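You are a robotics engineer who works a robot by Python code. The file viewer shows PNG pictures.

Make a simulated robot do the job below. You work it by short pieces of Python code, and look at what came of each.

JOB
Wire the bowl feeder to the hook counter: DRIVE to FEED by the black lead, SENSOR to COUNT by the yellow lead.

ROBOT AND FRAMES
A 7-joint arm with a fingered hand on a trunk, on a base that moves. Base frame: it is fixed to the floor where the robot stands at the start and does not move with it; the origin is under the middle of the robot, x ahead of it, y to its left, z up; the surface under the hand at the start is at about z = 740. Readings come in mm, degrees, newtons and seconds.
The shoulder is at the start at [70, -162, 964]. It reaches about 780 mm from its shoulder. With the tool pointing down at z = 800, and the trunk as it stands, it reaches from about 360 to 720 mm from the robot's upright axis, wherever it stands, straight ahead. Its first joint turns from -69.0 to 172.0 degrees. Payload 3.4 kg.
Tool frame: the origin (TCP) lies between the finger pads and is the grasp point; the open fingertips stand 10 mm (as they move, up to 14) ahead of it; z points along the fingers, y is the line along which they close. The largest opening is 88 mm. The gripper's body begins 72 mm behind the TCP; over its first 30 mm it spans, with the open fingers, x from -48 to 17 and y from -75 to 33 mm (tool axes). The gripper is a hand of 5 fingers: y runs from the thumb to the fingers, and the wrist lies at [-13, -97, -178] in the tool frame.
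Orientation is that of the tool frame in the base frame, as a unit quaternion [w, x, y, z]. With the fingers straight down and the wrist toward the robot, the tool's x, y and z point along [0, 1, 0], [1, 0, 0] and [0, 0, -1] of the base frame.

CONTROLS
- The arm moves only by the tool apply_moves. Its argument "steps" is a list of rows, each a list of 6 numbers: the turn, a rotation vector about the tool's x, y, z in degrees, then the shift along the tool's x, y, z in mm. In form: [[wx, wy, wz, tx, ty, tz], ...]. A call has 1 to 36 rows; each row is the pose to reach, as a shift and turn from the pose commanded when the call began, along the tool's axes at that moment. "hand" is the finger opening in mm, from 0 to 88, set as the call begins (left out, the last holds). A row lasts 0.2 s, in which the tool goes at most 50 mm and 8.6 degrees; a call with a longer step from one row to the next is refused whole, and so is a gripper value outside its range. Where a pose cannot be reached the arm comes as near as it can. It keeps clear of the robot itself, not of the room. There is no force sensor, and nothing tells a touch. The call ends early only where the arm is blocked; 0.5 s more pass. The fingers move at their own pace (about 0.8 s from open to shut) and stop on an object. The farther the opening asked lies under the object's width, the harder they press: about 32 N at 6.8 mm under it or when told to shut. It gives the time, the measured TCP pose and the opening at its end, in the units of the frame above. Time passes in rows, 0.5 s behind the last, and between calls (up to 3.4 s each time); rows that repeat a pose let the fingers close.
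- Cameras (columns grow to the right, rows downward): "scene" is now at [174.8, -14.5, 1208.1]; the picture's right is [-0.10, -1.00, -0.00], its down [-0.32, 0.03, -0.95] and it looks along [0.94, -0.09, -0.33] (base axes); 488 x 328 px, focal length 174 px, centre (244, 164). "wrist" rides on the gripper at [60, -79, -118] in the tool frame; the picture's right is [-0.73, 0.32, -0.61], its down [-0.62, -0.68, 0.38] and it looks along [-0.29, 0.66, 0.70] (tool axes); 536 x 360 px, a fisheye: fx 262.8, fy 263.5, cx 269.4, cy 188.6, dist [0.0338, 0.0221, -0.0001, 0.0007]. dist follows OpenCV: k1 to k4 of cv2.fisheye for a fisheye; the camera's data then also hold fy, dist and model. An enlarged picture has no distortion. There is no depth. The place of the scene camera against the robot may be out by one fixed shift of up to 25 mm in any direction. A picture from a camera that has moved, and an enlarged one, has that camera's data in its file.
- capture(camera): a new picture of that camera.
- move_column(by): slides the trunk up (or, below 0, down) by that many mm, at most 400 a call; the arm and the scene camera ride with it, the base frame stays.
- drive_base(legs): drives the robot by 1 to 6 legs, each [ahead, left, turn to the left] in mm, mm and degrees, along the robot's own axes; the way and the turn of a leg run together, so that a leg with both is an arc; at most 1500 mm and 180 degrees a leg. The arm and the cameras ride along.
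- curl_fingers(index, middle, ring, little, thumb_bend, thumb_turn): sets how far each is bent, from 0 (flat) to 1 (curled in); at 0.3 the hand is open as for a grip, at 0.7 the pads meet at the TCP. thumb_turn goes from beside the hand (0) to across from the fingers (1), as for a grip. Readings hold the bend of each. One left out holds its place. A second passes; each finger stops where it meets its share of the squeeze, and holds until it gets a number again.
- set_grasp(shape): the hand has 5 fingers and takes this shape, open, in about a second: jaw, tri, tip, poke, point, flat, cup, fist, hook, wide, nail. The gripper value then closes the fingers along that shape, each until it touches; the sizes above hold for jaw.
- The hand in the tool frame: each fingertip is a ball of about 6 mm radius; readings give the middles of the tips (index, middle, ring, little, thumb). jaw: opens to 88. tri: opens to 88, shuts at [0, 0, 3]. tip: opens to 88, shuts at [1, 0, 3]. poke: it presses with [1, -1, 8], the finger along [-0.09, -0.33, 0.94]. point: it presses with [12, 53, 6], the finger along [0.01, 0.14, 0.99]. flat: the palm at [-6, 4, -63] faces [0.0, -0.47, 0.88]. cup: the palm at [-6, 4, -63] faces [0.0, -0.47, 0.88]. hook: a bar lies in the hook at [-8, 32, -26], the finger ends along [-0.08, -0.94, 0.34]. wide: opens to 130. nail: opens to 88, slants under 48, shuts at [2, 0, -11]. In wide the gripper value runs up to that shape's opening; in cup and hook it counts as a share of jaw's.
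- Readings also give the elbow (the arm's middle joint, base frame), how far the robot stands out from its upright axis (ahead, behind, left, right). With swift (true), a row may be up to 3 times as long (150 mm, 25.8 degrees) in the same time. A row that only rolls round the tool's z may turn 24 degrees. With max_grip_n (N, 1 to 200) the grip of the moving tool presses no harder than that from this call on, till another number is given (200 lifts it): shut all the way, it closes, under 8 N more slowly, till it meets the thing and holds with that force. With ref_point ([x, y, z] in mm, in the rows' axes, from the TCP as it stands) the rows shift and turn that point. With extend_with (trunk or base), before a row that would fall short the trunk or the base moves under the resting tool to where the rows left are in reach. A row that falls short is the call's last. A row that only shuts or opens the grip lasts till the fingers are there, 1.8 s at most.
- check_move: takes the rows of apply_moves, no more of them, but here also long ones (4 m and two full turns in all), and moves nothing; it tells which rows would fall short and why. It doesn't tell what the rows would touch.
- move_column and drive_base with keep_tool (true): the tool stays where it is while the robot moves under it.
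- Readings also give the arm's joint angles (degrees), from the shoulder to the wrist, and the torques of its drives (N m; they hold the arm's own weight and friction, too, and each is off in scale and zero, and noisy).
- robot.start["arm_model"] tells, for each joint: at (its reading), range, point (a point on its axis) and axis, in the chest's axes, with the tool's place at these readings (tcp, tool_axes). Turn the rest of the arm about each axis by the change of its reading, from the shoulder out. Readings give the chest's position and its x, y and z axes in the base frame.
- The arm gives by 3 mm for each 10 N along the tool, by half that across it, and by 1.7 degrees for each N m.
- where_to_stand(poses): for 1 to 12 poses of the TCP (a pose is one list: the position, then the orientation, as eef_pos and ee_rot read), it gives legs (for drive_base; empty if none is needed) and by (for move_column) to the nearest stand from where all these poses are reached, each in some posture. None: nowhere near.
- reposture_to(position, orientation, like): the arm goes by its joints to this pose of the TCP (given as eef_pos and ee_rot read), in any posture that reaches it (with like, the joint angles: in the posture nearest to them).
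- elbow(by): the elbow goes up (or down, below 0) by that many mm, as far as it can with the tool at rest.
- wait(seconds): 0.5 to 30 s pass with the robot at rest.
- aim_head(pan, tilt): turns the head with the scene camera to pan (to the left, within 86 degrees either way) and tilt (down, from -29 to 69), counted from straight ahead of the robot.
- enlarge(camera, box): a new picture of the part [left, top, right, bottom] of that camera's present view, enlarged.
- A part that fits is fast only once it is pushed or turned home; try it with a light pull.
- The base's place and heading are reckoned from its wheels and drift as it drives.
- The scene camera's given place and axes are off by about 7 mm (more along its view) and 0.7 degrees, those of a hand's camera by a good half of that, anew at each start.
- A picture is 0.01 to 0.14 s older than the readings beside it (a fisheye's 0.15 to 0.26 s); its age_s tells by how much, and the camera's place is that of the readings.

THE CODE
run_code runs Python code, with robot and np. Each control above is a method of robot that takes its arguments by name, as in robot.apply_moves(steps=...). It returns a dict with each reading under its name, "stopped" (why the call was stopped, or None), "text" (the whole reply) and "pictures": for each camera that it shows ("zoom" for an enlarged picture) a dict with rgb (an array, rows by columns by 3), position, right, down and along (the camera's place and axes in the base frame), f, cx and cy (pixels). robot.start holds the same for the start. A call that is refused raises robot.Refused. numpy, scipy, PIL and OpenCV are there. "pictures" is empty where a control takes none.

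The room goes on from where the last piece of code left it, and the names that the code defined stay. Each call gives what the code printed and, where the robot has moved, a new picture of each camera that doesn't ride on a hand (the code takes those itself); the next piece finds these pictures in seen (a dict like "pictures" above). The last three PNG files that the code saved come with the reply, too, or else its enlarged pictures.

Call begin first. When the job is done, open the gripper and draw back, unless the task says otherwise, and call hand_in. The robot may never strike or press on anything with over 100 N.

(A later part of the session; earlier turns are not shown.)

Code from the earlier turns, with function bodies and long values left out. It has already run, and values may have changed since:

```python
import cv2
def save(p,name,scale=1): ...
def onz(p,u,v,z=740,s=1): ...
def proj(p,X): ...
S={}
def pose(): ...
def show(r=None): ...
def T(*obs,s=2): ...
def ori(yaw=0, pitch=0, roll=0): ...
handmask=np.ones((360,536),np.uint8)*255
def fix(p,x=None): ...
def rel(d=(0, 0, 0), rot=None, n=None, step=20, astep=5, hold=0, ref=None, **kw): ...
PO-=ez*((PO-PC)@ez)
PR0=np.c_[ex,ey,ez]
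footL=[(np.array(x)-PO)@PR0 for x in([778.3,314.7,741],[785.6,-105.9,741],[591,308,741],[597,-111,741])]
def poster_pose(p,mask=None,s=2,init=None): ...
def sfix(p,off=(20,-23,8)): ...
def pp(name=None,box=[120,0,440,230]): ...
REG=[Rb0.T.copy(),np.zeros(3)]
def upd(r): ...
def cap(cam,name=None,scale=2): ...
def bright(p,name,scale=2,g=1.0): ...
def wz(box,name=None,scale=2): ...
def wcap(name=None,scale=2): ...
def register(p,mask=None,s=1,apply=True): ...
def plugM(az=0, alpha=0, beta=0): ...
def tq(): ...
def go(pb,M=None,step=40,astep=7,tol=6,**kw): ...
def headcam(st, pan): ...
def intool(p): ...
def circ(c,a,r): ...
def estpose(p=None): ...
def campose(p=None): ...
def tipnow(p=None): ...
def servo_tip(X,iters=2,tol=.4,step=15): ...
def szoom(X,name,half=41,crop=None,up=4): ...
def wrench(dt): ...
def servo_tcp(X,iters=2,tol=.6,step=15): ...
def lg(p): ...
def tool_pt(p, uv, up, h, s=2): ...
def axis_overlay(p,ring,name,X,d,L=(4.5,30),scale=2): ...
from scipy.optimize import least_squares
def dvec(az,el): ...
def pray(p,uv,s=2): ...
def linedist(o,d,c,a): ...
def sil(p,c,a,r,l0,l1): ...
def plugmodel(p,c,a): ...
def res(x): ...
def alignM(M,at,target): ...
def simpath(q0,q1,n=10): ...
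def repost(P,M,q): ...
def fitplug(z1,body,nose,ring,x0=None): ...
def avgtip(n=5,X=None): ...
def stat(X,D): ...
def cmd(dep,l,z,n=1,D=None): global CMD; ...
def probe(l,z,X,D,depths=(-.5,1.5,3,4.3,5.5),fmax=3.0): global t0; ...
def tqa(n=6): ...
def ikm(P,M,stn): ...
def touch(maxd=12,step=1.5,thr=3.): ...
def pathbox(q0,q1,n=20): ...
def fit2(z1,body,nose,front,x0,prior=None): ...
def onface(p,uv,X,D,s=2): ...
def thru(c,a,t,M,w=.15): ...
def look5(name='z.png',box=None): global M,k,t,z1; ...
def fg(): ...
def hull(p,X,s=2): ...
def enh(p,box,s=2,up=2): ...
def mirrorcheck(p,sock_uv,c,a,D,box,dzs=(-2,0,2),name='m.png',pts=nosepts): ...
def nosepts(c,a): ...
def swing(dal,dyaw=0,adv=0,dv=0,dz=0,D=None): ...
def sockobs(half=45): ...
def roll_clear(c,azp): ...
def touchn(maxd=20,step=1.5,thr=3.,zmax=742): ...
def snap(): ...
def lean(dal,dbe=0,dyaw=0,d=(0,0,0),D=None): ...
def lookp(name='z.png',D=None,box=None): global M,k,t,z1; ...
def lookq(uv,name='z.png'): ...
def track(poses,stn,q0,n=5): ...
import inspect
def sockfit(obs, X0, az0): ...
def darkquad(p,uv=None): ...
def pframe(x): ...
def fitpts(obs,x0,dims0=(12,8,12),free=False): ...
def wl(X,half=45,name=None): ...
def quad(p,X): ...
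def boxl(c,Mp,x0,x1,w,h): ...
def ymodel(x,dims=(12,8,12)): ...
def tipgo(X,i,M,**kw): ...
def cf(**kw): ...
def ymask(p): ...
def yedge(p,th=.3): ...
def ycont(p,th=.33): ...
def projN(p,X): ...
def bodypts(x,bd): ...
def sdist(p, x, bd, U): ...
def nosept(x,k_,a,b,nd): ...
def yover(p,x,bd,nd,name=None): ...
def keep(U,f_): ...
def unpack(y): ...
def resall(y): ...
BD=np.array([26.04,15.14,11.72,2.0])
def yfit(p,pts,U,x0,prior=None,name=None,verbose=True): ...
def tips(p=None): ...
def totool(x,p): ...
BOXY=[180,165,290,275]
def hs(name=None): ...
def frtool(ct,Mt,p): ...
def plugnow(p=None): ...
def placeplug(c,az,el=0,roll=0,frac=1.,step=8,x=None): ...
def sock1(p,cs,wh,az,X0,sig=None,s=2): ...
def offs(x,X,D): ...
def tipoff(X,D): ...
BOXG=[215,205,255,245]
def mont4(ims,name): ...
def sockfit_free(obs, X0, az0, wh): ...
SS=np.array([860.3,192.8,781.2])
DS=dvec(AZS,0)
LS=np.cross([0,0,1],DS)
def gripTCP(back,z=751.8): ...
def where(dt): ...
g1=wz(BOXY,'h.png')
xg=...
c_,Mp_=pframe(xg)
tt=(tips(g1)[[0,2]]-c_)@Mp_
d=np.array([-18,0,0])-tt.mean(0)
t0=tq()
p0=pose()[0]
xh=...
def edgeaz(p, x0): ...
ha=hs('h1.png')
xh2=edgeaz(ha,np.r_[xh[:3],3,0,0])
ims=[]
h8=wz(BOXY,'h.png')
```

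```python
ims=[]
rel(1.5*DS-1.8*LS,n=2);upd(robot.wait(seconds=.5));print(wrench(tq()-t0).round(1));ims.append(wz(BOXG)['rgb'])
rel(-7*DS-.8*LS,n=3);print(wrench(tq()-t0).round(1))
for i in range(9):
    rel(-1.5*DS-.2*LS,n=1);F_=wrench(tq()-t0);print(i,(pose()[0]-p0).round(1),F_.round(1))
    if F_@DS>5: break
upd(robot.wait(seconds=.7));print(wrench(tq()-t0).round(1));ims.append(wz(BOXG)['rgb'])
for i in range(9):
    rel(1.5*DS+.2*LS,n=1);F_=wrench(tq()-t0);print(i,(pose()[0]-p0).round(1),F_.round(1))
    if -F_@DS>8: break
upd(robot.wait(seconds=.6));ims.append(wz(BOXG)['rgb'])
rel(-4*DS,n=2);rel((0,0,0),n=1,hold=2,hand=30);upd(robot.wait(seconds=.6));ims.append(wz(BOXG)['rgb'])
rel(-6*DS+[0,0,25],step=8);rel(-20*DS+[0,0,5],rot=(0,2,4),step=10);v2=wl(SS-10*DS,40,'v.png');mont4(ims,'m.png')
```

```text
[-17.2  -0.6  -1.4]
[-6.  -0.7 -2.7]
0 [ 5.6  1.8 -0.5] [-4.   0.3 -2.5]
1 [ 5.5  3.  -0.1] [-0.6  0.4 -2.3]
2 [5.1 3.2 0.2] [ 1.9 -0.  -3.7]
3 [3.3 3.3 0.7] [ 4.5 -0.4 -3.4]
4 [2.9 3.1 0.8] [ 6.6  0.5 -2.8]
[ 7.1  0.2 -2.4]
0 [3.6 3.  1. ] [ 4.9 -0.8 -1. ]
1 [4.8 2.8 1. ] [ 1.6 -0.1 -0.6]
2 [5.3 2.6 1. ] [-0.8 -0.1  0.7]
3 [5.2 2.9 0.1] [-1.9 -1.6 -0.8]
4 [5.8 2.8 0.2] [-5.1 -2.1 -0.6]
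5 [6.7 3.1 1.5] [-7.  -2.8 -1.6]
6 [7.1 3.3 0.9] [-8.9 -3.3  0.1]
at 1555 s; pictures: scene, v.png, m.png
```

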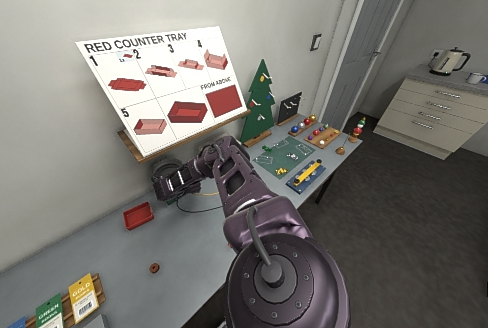

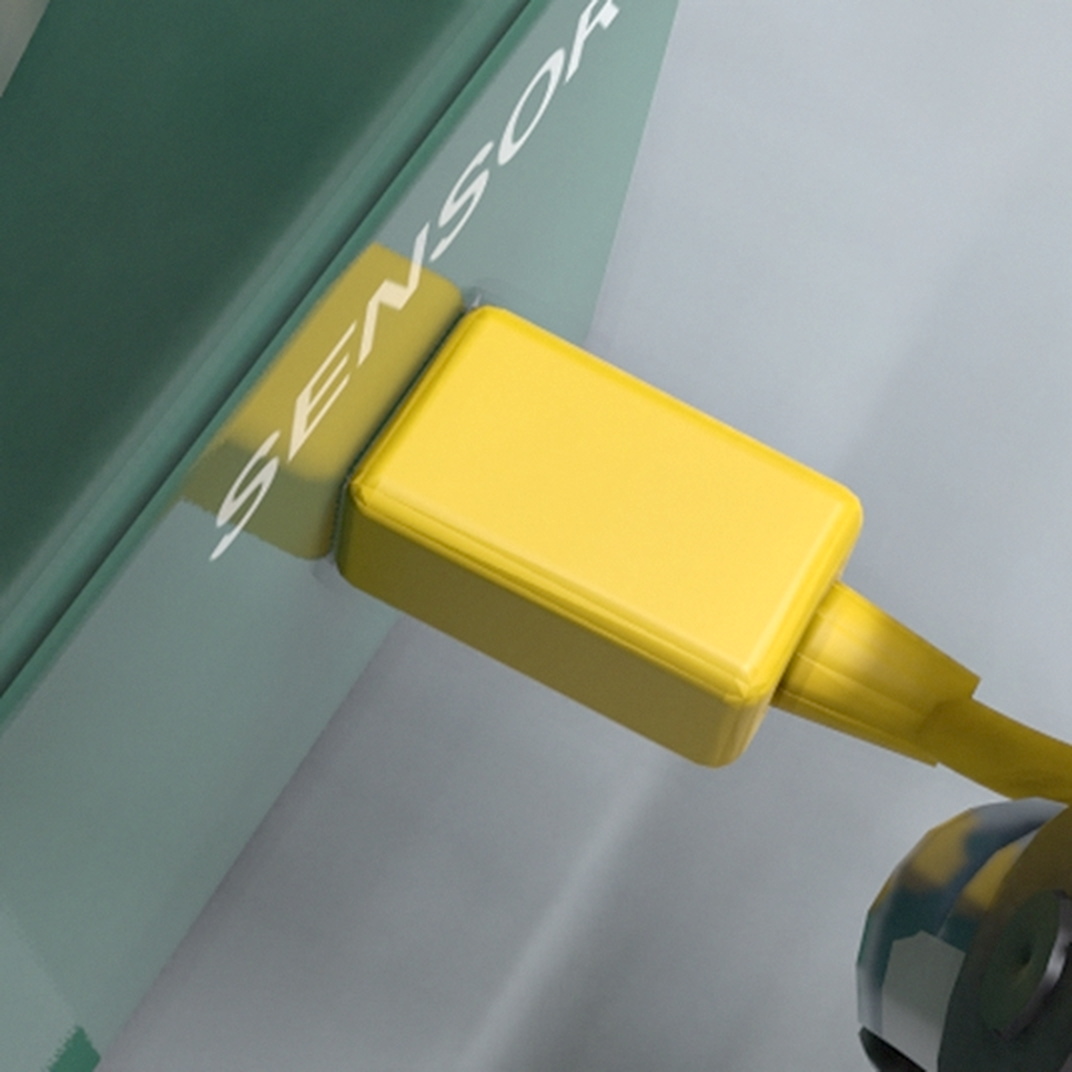

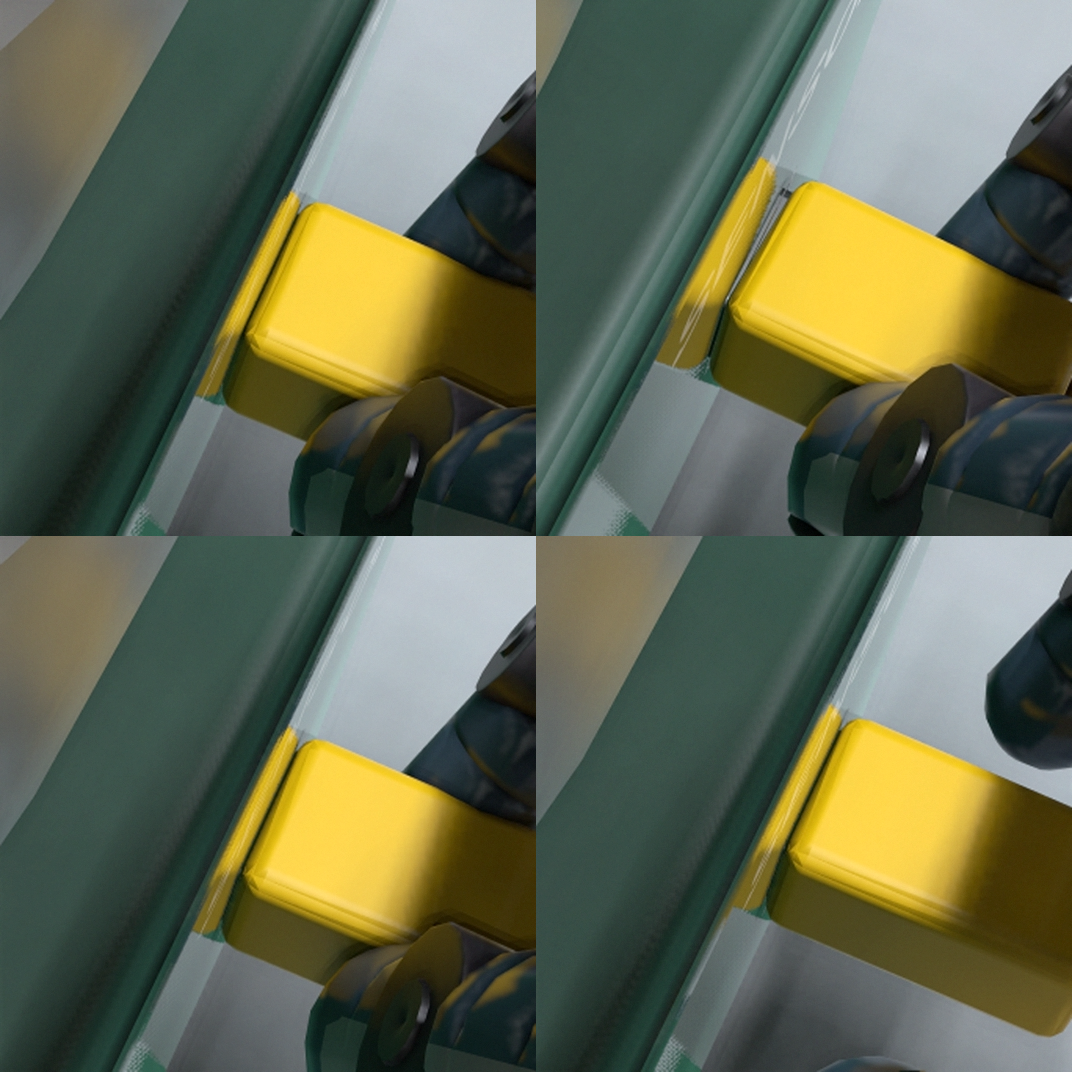

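```python
go((770,190,860),plugM(25,15,0),step=20)
go((660,200,960),plugM(70,10,5),step=25);show()
pw=wcap('w.png')
upd(robot.aim_head(pan=-40,tilt=42));sc=sfix(cap('scene'));save(sc,'s.png',2)
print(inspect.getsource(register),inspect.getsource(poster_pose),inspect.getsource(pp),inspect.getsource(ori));print(PO,PR0,REG)
```

```text
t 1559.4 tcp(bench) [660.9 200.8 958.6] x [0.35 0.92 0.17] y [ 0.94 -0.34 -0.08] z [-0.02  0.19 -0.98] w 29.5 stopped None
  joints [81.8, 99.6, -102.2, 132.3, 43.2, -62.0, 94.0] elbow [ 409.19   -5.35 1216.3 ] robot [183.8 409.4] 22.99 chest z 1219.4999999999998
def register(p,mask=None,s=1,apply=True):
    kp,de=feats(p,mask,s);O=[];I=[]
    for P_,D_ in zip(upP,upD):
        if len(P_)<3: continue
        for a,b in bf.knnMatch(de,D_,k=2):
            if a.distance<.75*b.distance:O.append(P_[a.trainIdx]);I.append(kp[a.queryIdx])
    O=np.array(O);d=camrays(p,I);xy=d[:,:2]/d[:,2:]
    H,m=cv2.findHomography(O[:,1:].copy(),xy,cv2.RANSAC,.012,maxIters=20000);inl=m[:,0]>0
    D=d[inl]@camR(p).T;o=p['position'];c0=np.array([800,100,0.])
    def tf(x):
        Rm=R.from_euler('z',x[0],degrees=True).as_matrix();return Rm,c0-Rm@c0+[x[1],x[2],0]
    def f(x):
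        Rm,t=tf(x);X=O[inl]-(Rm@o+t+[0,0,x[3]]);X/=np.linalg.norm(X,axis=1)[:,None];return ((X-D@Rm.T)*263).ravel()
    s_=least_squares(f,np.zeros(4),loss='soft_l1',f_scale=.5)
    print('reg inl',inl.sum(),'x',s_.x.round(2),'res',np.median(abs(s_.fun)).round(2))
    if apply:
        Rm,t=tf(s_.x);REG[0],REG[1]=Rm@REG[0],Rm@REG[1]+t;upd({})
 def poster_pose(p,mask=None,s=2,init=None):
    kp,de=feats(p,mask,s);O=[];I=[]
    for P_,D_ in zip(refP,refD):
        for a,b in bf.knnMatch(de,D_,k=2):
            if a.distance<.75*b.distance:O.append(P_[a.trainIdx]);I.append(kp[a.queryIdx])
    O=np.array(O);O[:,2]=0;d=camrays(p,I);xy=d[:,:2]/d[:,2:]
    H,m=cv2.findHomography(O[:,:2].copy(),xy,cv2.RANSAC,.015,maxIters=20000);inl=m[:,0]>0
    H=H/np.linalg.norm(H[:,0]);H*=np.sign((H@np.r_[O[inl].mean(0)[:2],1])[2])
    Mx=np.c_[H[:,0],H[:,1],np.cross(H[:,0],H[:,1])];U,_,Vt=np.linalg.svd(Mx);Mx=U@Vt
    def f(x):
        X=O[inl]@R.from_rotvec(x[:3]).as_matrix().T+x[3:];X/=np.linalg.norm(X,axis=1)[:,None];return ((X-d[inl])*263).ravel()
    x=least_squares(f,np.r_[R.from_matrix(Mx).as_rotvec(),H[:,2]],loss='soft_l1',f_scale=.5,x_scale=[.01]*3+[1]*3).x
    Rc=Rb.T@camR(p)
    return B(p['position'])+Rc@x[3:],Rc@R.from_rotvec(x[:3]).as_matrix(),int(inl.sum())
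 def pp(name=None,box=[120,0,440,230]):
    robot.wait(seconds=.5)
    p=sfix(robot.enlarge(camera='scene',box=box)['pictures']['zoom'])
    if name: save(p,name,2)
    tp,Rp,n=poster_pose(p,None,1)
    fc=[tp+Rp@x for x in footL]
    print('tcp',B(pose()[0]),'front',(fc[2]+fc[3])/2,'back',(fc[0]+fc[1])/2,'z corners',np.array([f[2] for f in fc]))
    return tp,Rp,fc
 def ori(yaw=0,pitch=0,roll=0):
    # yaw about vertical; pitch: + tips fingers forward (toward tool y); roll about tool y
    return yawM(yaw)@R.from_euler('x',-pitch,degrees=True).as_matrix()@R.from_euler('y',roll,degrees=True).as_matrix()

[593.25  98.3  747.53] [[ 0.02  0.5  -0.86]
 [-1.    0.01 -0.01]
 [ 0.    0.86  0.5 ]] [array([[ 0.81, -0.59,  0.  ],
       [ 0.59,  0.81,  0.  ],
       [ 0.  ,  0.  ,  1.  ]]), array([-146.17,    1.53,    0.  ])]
at 1561 s; pictures: scene, w.png, s.png
```

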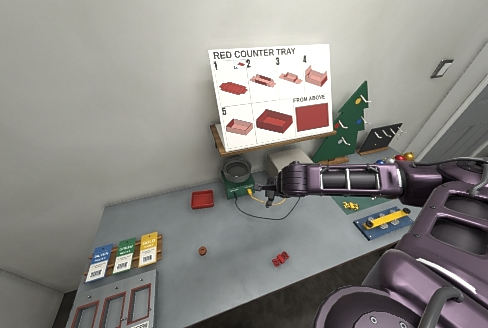

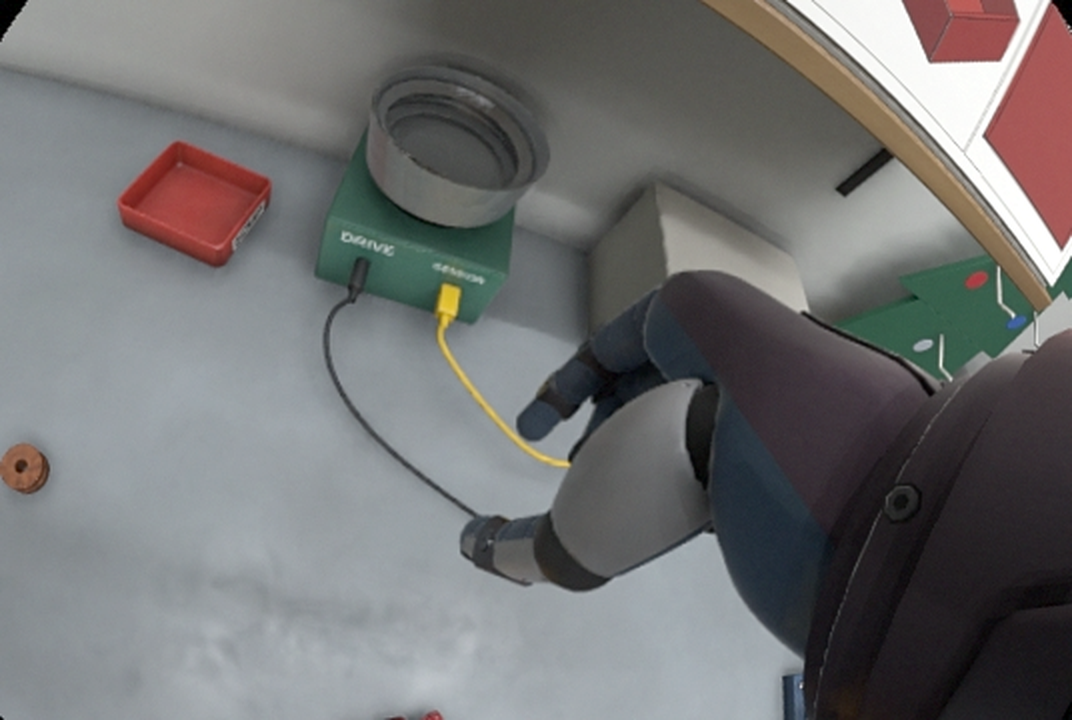

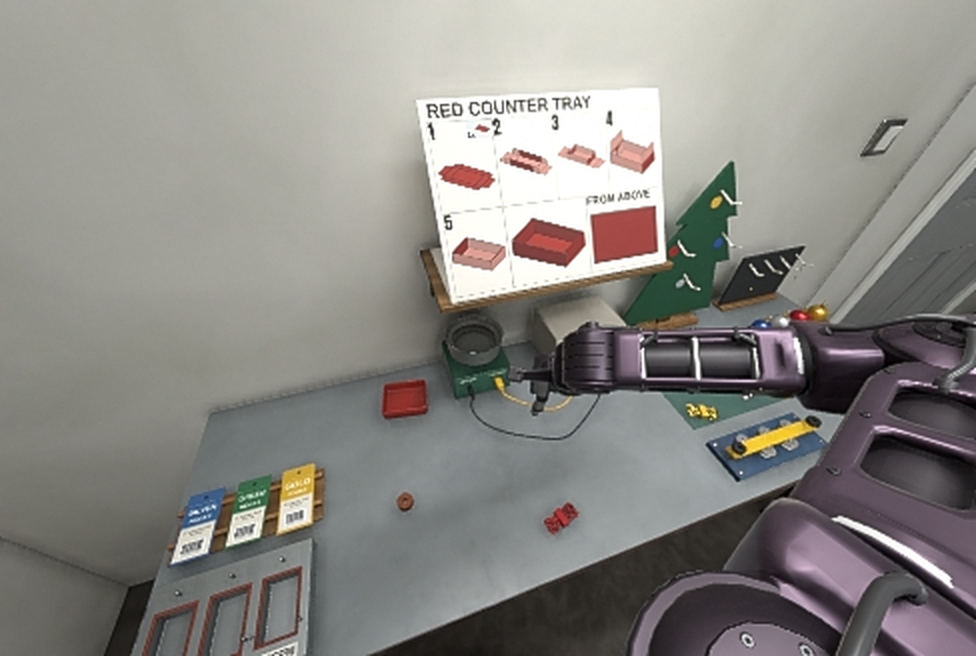

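```python
go((560,120,960),plugM(70,5,0),step=25);show()
pw=wcap('w.png')
register(pw,handmask,2,apply=False)
upd(robot.aim_head(pan=-45,tilt=35));upd(robot.wait(seconds=.5))
sc=sfix(cap('scene'));save(sc,'s.png',2)
```

```text
t 1562.9 tcp(bench) [558.8 119.  960. ] x [0.34 0.94 0.09] y [ 0.94 -0.34 -0.  ] z [ 0.03  0.08 -1.  ] w 29.5 stopped None
  joints [80.1, 125.8, -111.3, 143.7, 29.6, -53.3, 85.6] elbow [ 268.47  -18.87 1240.7 ] robot [183.74 409.48] 22.99 chest z 1226.1999999999998
reg inl 22 x [-0.58 -5.41 -2.02 -0.56] res 0.24
at 1565 s; pictures: scene, w.png, s.png
```

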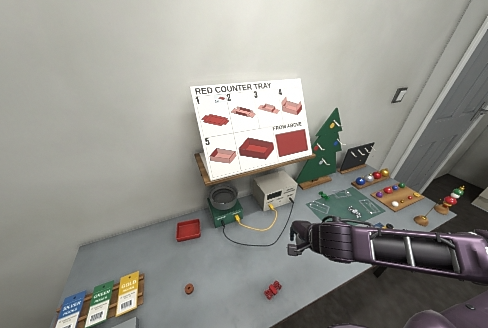

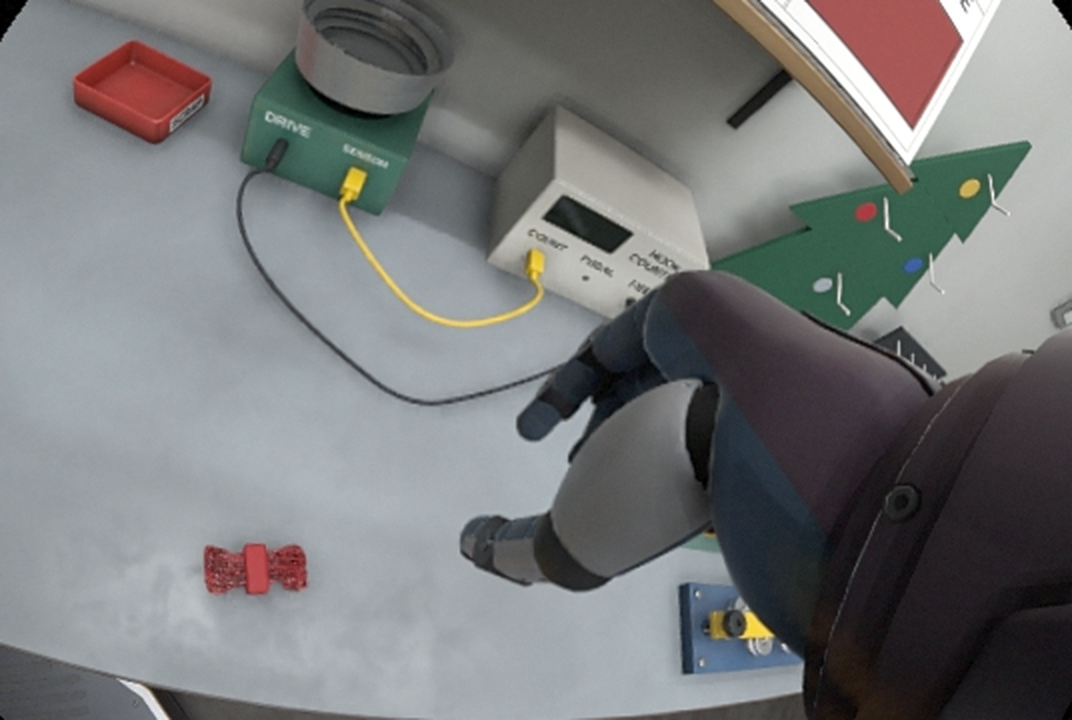

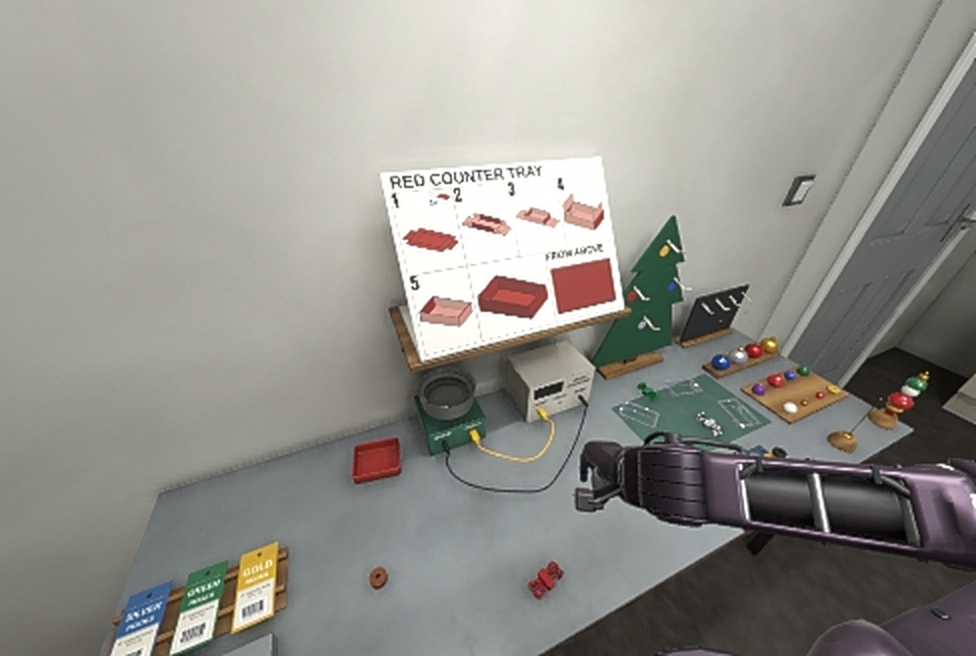

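```python
register(pw,handmask,2,apply=True)
pw=wcap();sc=sfix(cap('scene'))
print('black',[onz(pw,*uv,743,2)[:2].round(0).tolist() for uv in [(239,215),(255,260),(300,318),(350,362),(400,397),(430,403),(490,390),(550,372)]])
print('yellow',[onz(pw,*uv,744,2)[:2].round(0).tolist() for uv in [(365,248),(400,293),(435,318),(465,324),(500,318),(530,305)]])
print('yellow apex tri',T((pw,450,323),(sc,520,459)),'black',T((pw,425,403),(sc,538,490)))
print('bow',[onz(pw,*uv,748,2)[:2].round(0).tolist() for uv in [(205,548),(207,590),(306,548),(306,590),(255,545)]])
print('sockets',onface(pw,(283,143),np.array([855.5,262.4,781]),np.array([1,0,0])),onface(pw,(537,252),np.array([854,10,781]),np.array([1,0,0])))
print(footL);show()
upd(robot.aim_head(pan=-86,tilt=20));sc2=sfix(cap('scene'));save(sc2,'s.png',2)
```

```text
reg inl 22 x [-0.58 -5.41 -2.02 -0.56] res 0.24
black [[797.0, 268.0], [760.0, 240.0], [724.0, 190.0], [702.0, 144.0], [687.0, 101.0], [690.0, 76.0], [720.0, 25.0], [760.0, -35.0]]
yellow [[813.0, 159.0], [781.0, 119.0], [769.0, 84.0], [775.0, 56.0], [797.0, 22.0], [827.0, -9.0]]
yellow apex tri (array([826.41,  68.19, 664.89]), [25.2, 25.2]) black (array([852.  ,  -6.87, 430.45]), [16.3, 16.3])
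bow [[545.0, 208.0], [522.0, 201.0], [561.0, 147.0], [535.0, 142.0], [555.0, 179.0]]
sockets [855.5  259.51 780.96] [854.    12.21 786.39]
[array([-213.35,   89.05, -166.33]), array([ 207.31,   89.27, -166.71]), array([-209.71,   -5.06,   -4.29]), array([209.33,  -5.48,  -3.57])]
t 1565.5 tcp(bench) [554.7 119.6 960.2] x [0.35 0.93 0.09] y [ 0.94 -0.35 -0.  ] z [ 0.03  0.08 -1.  ] w 29.5 stopped None
  joints [80.0, 125.8, -111.3, 143.9, 29.5, -53.4, 85.7] elbow [ 262.82  -17.31 1242.3 ] robot [181.54 413.59] 22.41 chest z 1226.2999999999997
at 1567 s; pictures: scene, s.png
```

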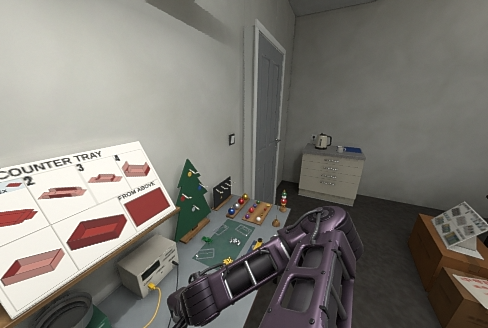

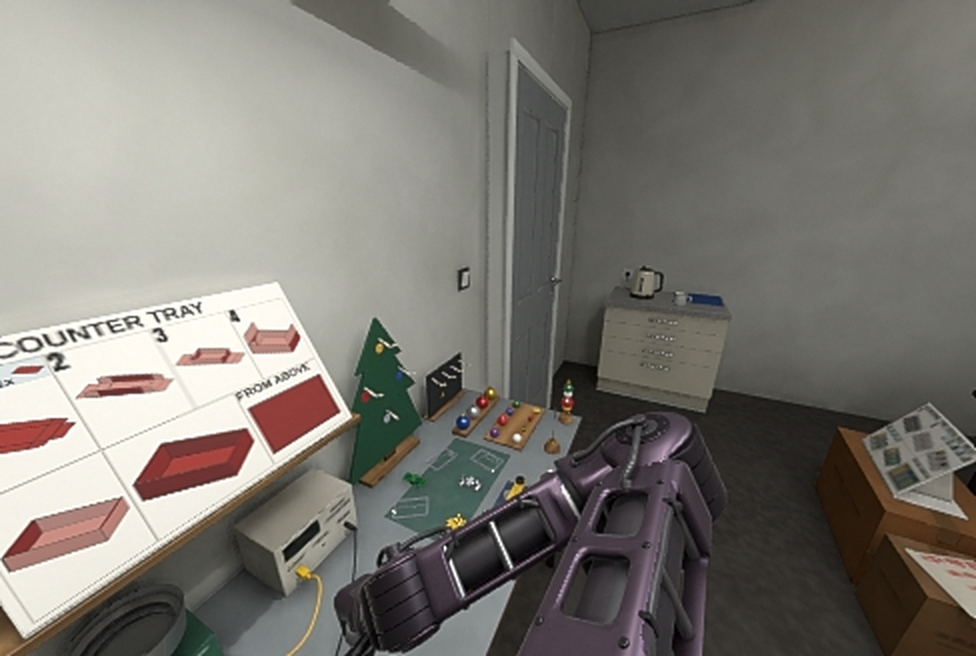

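```python
upd(robot.aim_head(pan=-45,tilt=40))
upd(robot.set_grasp(shape='tri'));rel((0,0,0),n=1,hold=3,hand=10,max_grip_n=10)
x,y,h=S['robot x, y, heading'];stn=(x,y,h,S['chest position'][2])
path=[(pose()[0],70,5,0),((650,92,800),75,2,0),((655,92,752),75,2,0),((760,100,752),75,2,0),((830,105,752),75,2,0)]
print(track(path,stn,S['joint angles']))
Mp=plugM(75,2,0)
go((650,92,800),Mp,step=25);show();pw=wcap('w.png')
```

```text
([(0, 1), (0, 21), (0, 31), (0, 33), (0, 13)], array([  65.06,   53.04, -134.12,   44.78,   54.42,   -5.42,   92.81]))
t 1574.8 tcp(bench) [651.4  91.7 801.2] x [0.26 0.97 0.03] y [ 0.97 -0.26  0.  ] z [ 0.01  0.03 -1.  ] w 10.0 stopped None
  joints [85.4, 89.4, -143.9, 104.4, -0.7, -34.9, 123.1] elbow [ 439.41   12.93 1199.6 ] robot [181.54 413.59] 22.41 chest z 1225.6999999999998
at 1575 s; pictures: scene, w.png
```

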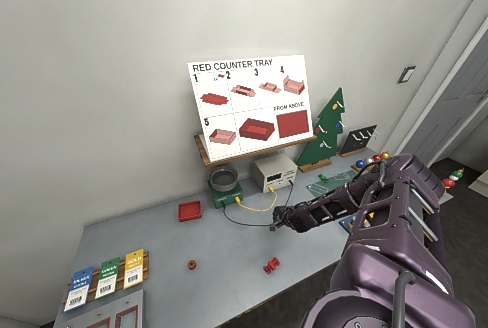

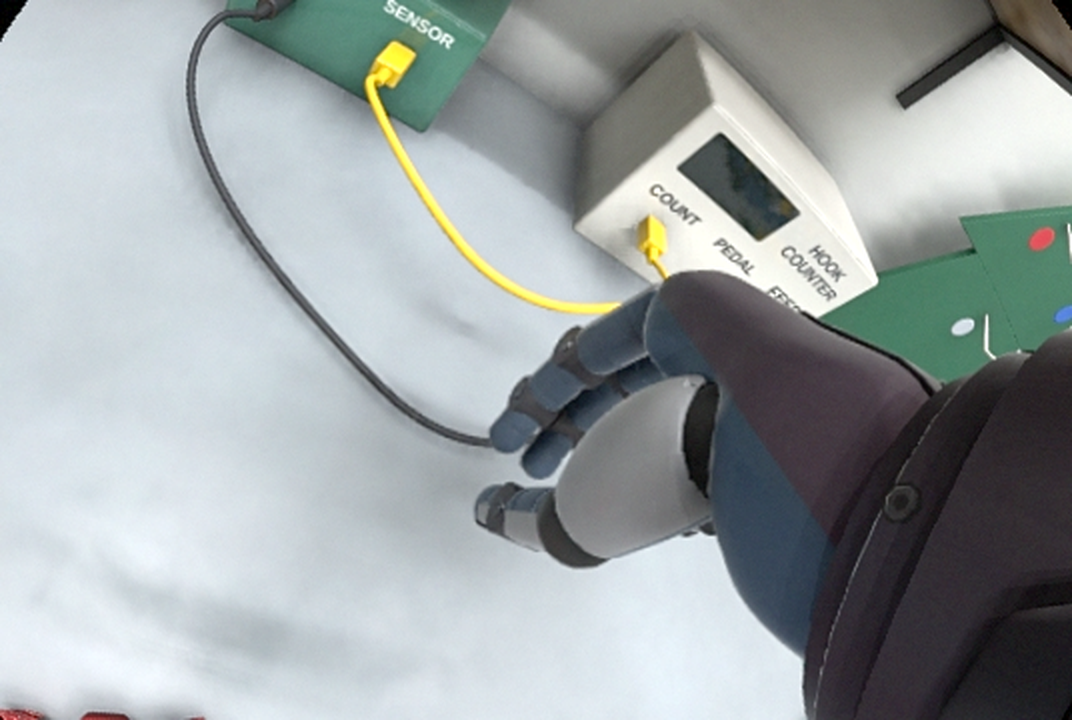

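```python
print('shadow',onz(pw,445,320,741,2).round(0))
pwa=pw
def cablepts(p,kind='y'):
    from scipy import ndimage
    m=(ymask(p)>.4) if kind=='y' else None
    d=cv2.distanceTransform(m.astype(np.uint8),cv2.DIST_L2,3);r=(d>=ndimage.maximum_filter(d,3))&(d>.9)
    v,u=np.nonzero(r);return np.c_[u,v].astype(float)
go((690,150,830),plugM(55,2,0),step=20);pwb=wcap('w.png')
Ub=cablepts(pwb)
for uv in [(410,170),(445,225),(480,265),(520,293),(560,307),(600,310)]:
    best=[]
    for zz in np.arange(742,800,1.):
        X=onz(pwa,*uv,zz,2);best.append((np.linalg.norm(Ub-proj(pwb,X),axis=1).min(),X))
    e,X=min(best,key=lambda b:b[0]);print(X.round(0),round(e,1))
```

```text
shadow [742. 108. 741.]
[769. 157. 784.] 0.2
[754. 133. 781.] 0.2
[743. 114. 782.] 0.2
[759.  85. 764.] 12.5
[776.  55. 754.] 28.1
[805.  18. 742.] 33.2
at 1577 s; pictures: scene, w.png
```

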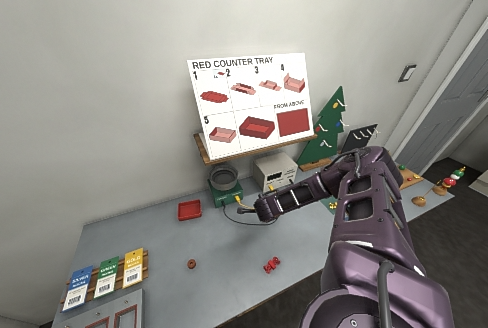

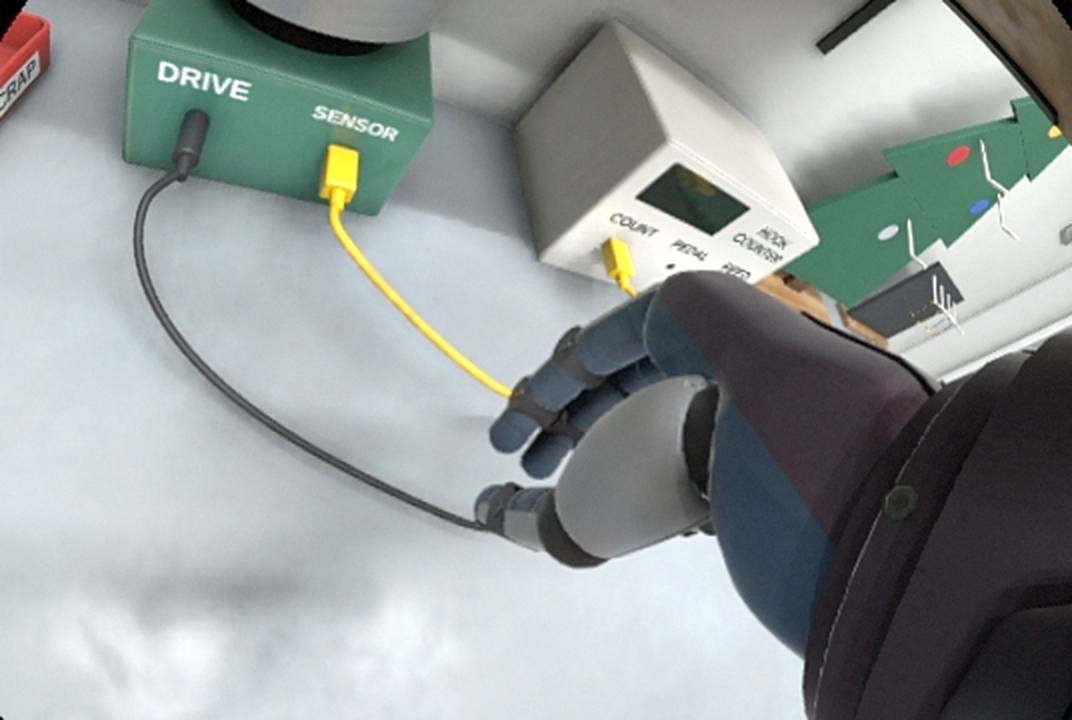

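```python
go((655,92,790),Mp,step=20);go((655,92,756),Mp,step=8);t0=tq()
for i in range(6):
    rel((0,0,-1),n=1);F_=wrench(tq()-t0)
    if F_[2]>2.5 or tips()[:,2].min()<747.5: break
print(tips(),F_);t0=tq()
rel((55,3,0),step=8);print(wrench(tq()-t0).round(1));upd(robot.wait(seconds=.5));bright(fix(cap('wrist')),'w1.png')
rel((55,4,0),step=8);print(wrench(tq()-t0).round(1));pw=wcap('w.png');show()
sc=sfix(cap('scene'));szoom(np.array([790,90,760]),'s.png',half=60,up=2)
```

```text
[[666.87  96.57 752.28]
 [663.5   81.75 751.87]
 [643.1   95.04 752.4 ]] [-3.42  0.03  6.29]
[ 0.9 -0.2 -3.9]
[ 0.2 -0.3 -5.1]
t 1585.8 tcp(bench) [766.   98.5 756.5] x [0.25 0.97 0.03] y [ 0.97 -0.25 -0.  ] z [ 0.01  0.03 -1.  ] w 9.0 stopped None
  joints [66.9, 69.0, -125.8, 72.9, 14.5, -20.2, 119.3] elbow [ 521.34   77.46 1153.  ] robot [181.54 413.59] 22.41 chest z 1218.4999999999998
at 1586 s; pictures: scene, w1.png, w.png, s.png
```

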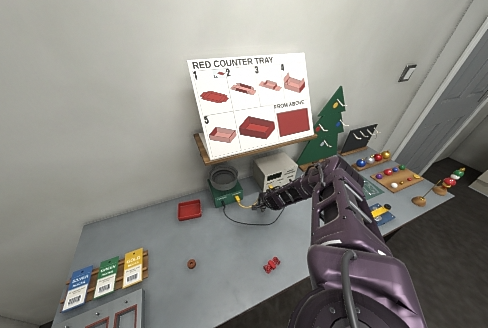

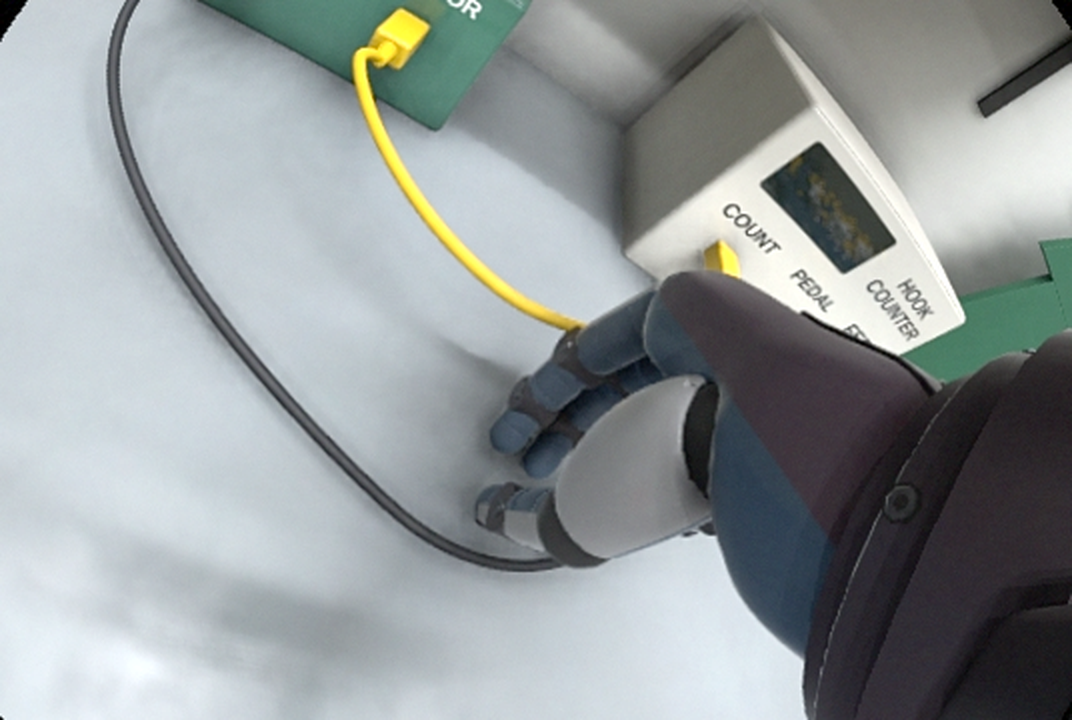

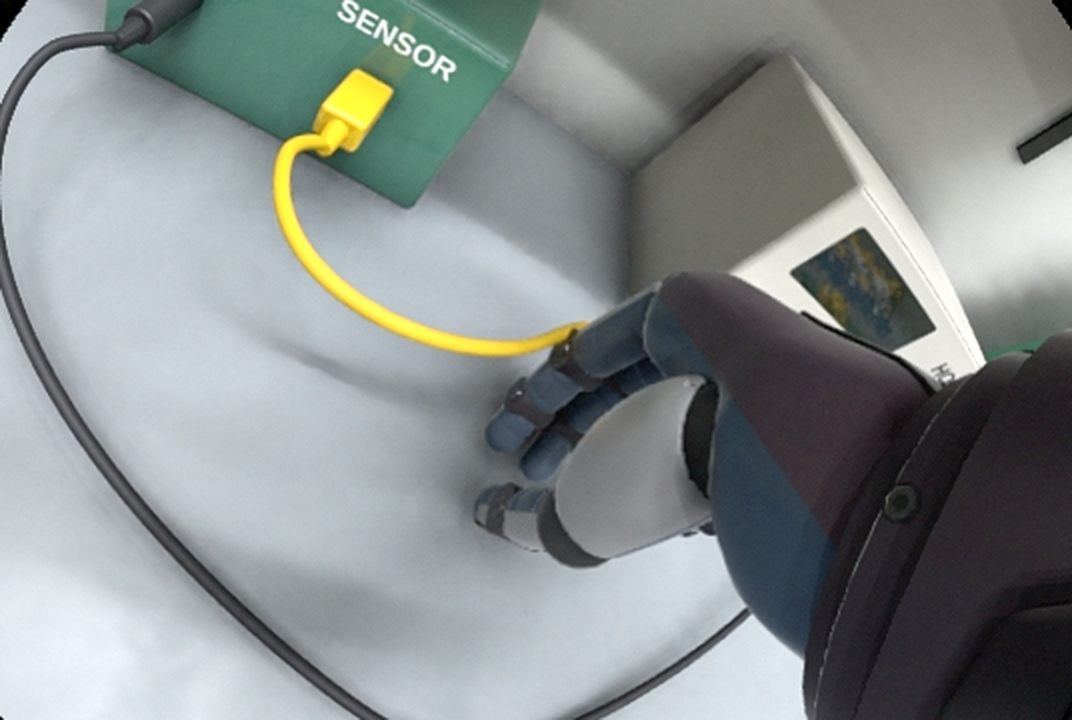

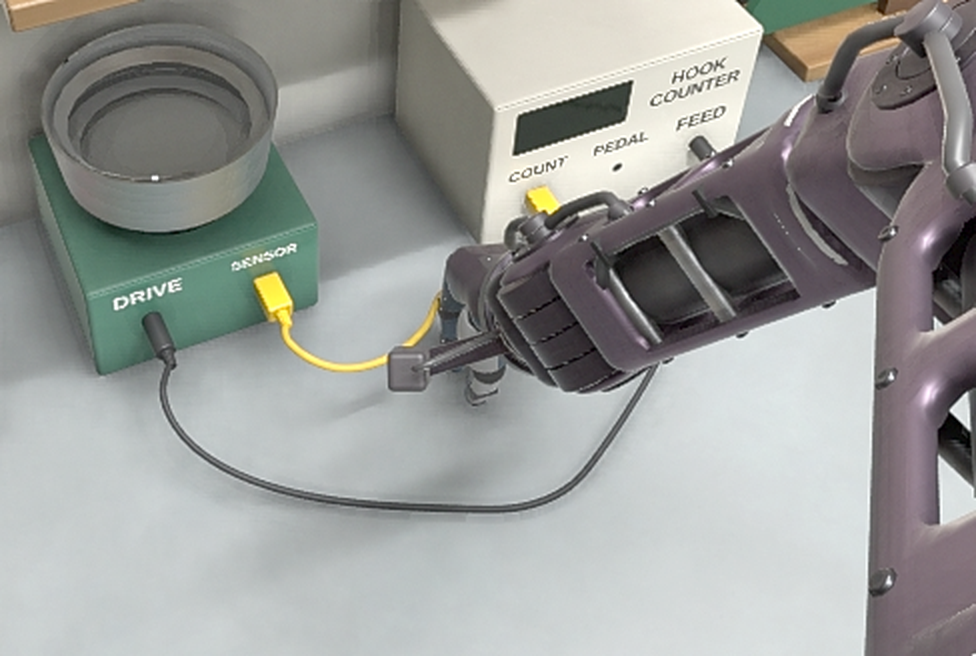

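```python
rel((-60,-4,3),step=8);rel((-50,-3,0),step=10);upd(robot.wait(seconds=1))
pw=wcap('w.png');szoom(np.array([790,90,760]),'s.png',half=60,up=2);show()
```

```text
t 1591.2 tcp(bench) [656.   92.  758.6] x [0.25 0.97 0.03] y [ 0.97 -0.25 -0.  ] z [ 0.01  0.03 -1.  ] w 9.6 stopped None
  joints [54.6, 83.2, -118.2, 97.2, -7.3, -33.6, 132.8] elbow [ 462.65   27.72 1171.7 ] robot [181.54 413.59] 22.41 chest z 1218.0999999999997
at 1591 s; pictures: scene, w.png, s.png
```

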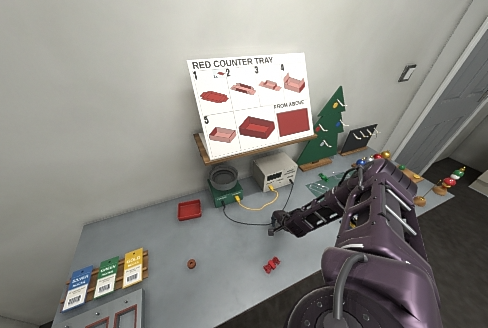

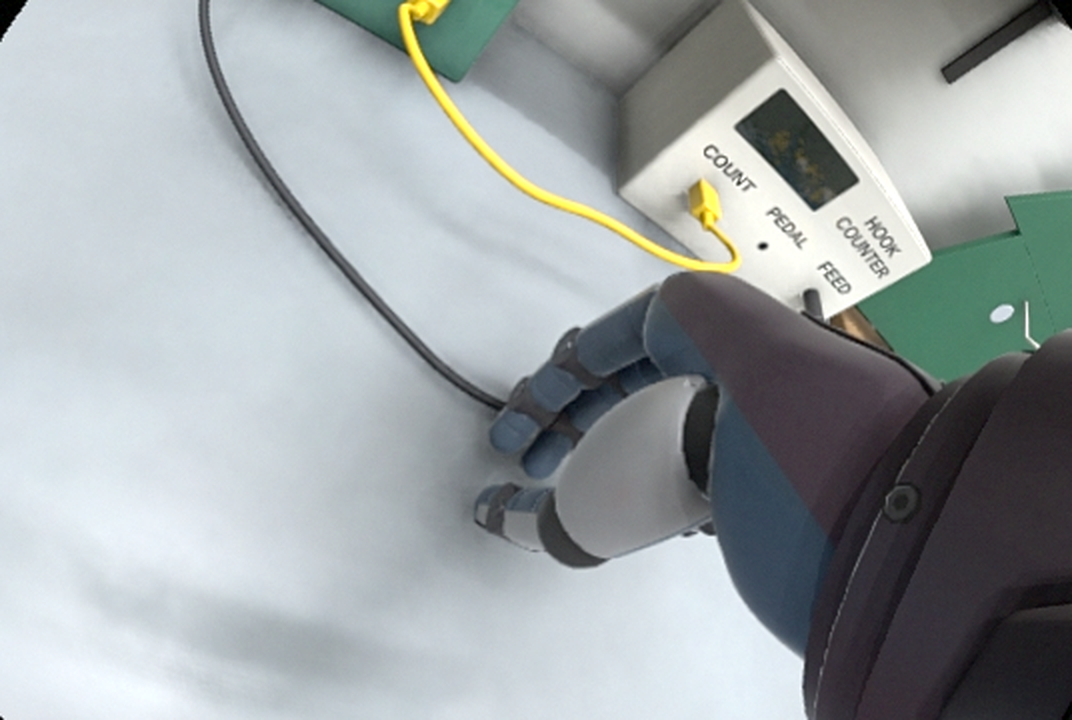

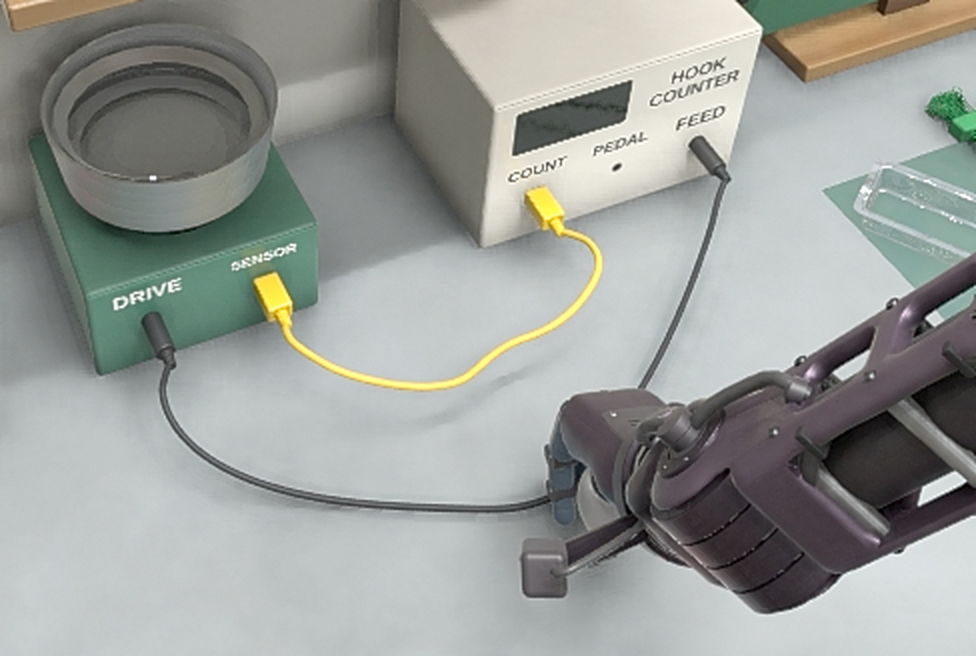

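```python
rel((0,3,-3),n=2);t0=tq()
for i in range(8):
    rel((0,0,-1),n=1);F_=wrench(tq()-t0);print(tips()[:,2].round(1),F_.round(1))
    if tips()[:,2].min()<747.3 or F_[2]>5: break
t0=tq()
for i in range(3):
    rel((42,2,0),step=7);print(wrench(tq()-t0).round(1),tips()[:,2].round(1))
upd(robot.wait(seconds=.5));pw=wcap('w.png');szoom(np.array([790,90,760]),'s.png',half=60,up=2);show()
```

```text
[751.  750.5 751.3] [-0.5  0.2  0.7]
[750.4 749.9 750.7] [-1.6  0.1  2.5]
[751.2 750.7 751.5] [-1.   0.1  1.7]
[749.6 749.1 749.9] [-1.7  0.2  3.4]
[747.2 746.7 747.5] [0.2 0.2 0.2]
[-3.5 -0.4  3.6] [747.5 747.  747.8]
[-5.3 -0.6  3.3] [748.1 747.9 748.7]
[-5.7 -1.   2.8] [747.6 748.3 748.5]
t 1600.8 tcp(bench) [780.5 100.7 751.5] x [0.26 0.97 0.03] y [ 0.97 -0.26  0.  ] z [ 0.01  0.03 -1.  ] w 9.2 stopped None
  joints [63.8, 66.4, -122.1, 67.2, 19.9, -17.8, 113.8] elbow [ 526.2    86.27 1140.1 ] robot [181.54 413.59] 22.41 chest z 1218.0999999999997
at 1601 s; pictures: scene, w.png, s.png
```

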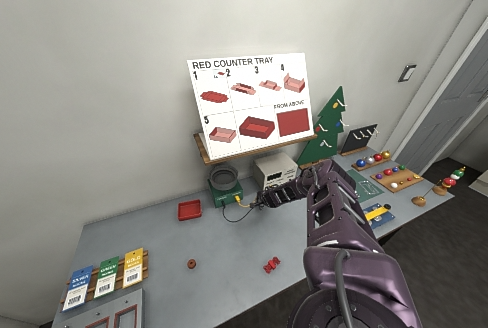

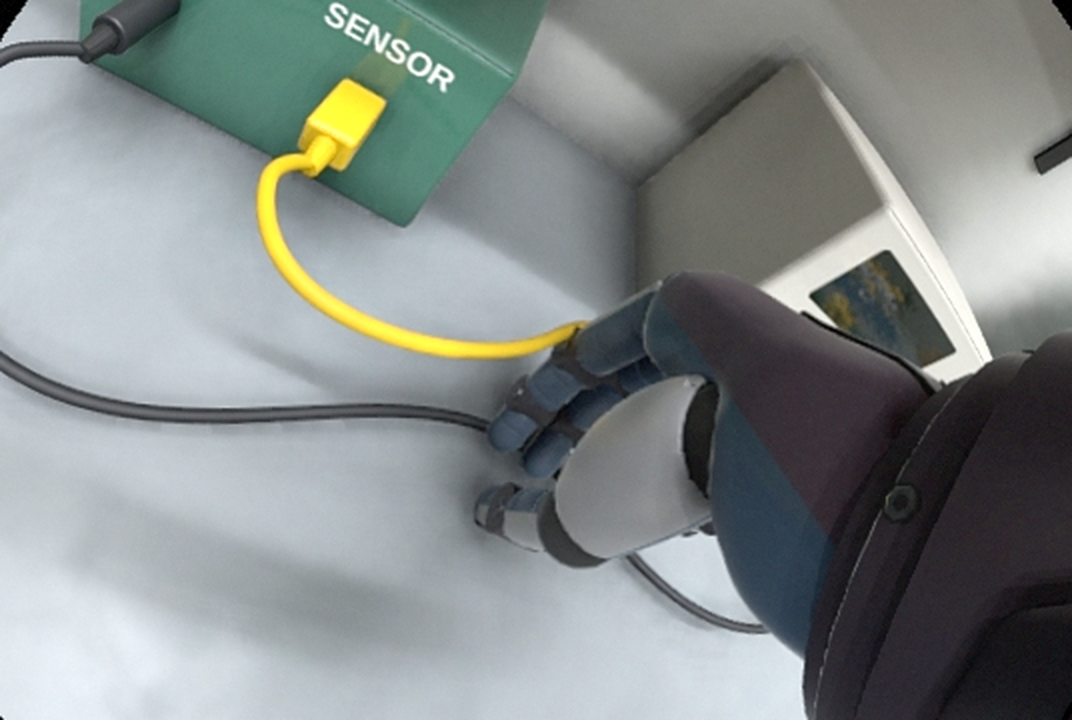

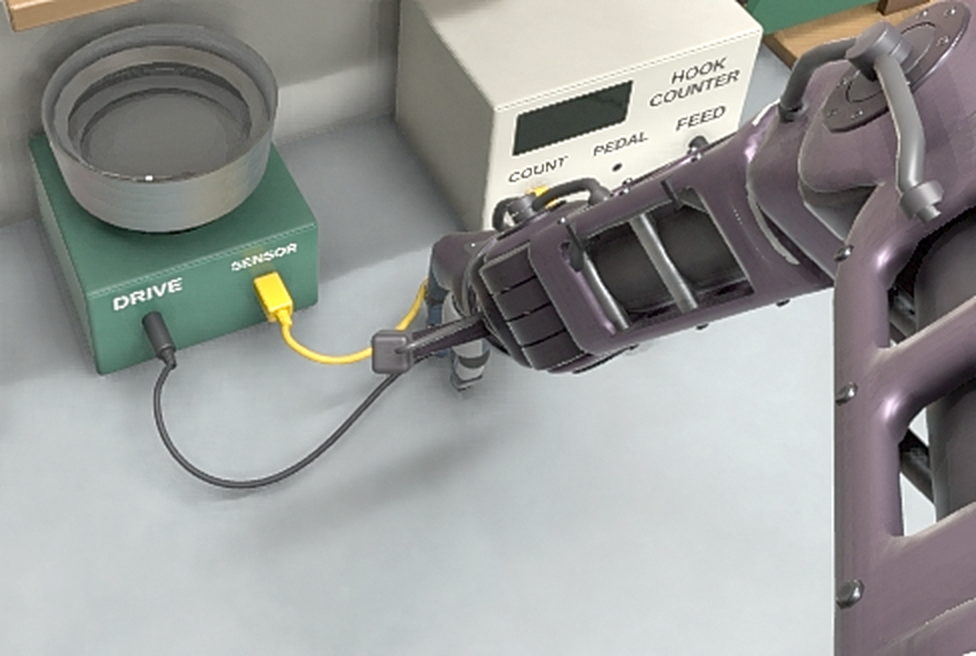

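```python
rel((24,4,1.2),step=6);upd(robot.wait(seconds=1.5));print(wrench(tq()-t0).round(1),tips().round(1))
rel((-30,0,6),step=8);rel((-85,-10,10),step=12)
go((580,120,930),plugM(70,5,0),step=25);upd(robot.wait(seconds=1))
pw=wcap('w.png');sz=szoom(np.array([790,90,760]),'s.png',half=60,up=2)
```

```text
[-6.  -1.3  2.9] [[819.  109.6 749. ]
 [816.3  96.2 749.6]
 [796.  108.4 749.9]]
at 1612 s; pictures: scene, w.png, s.png
```

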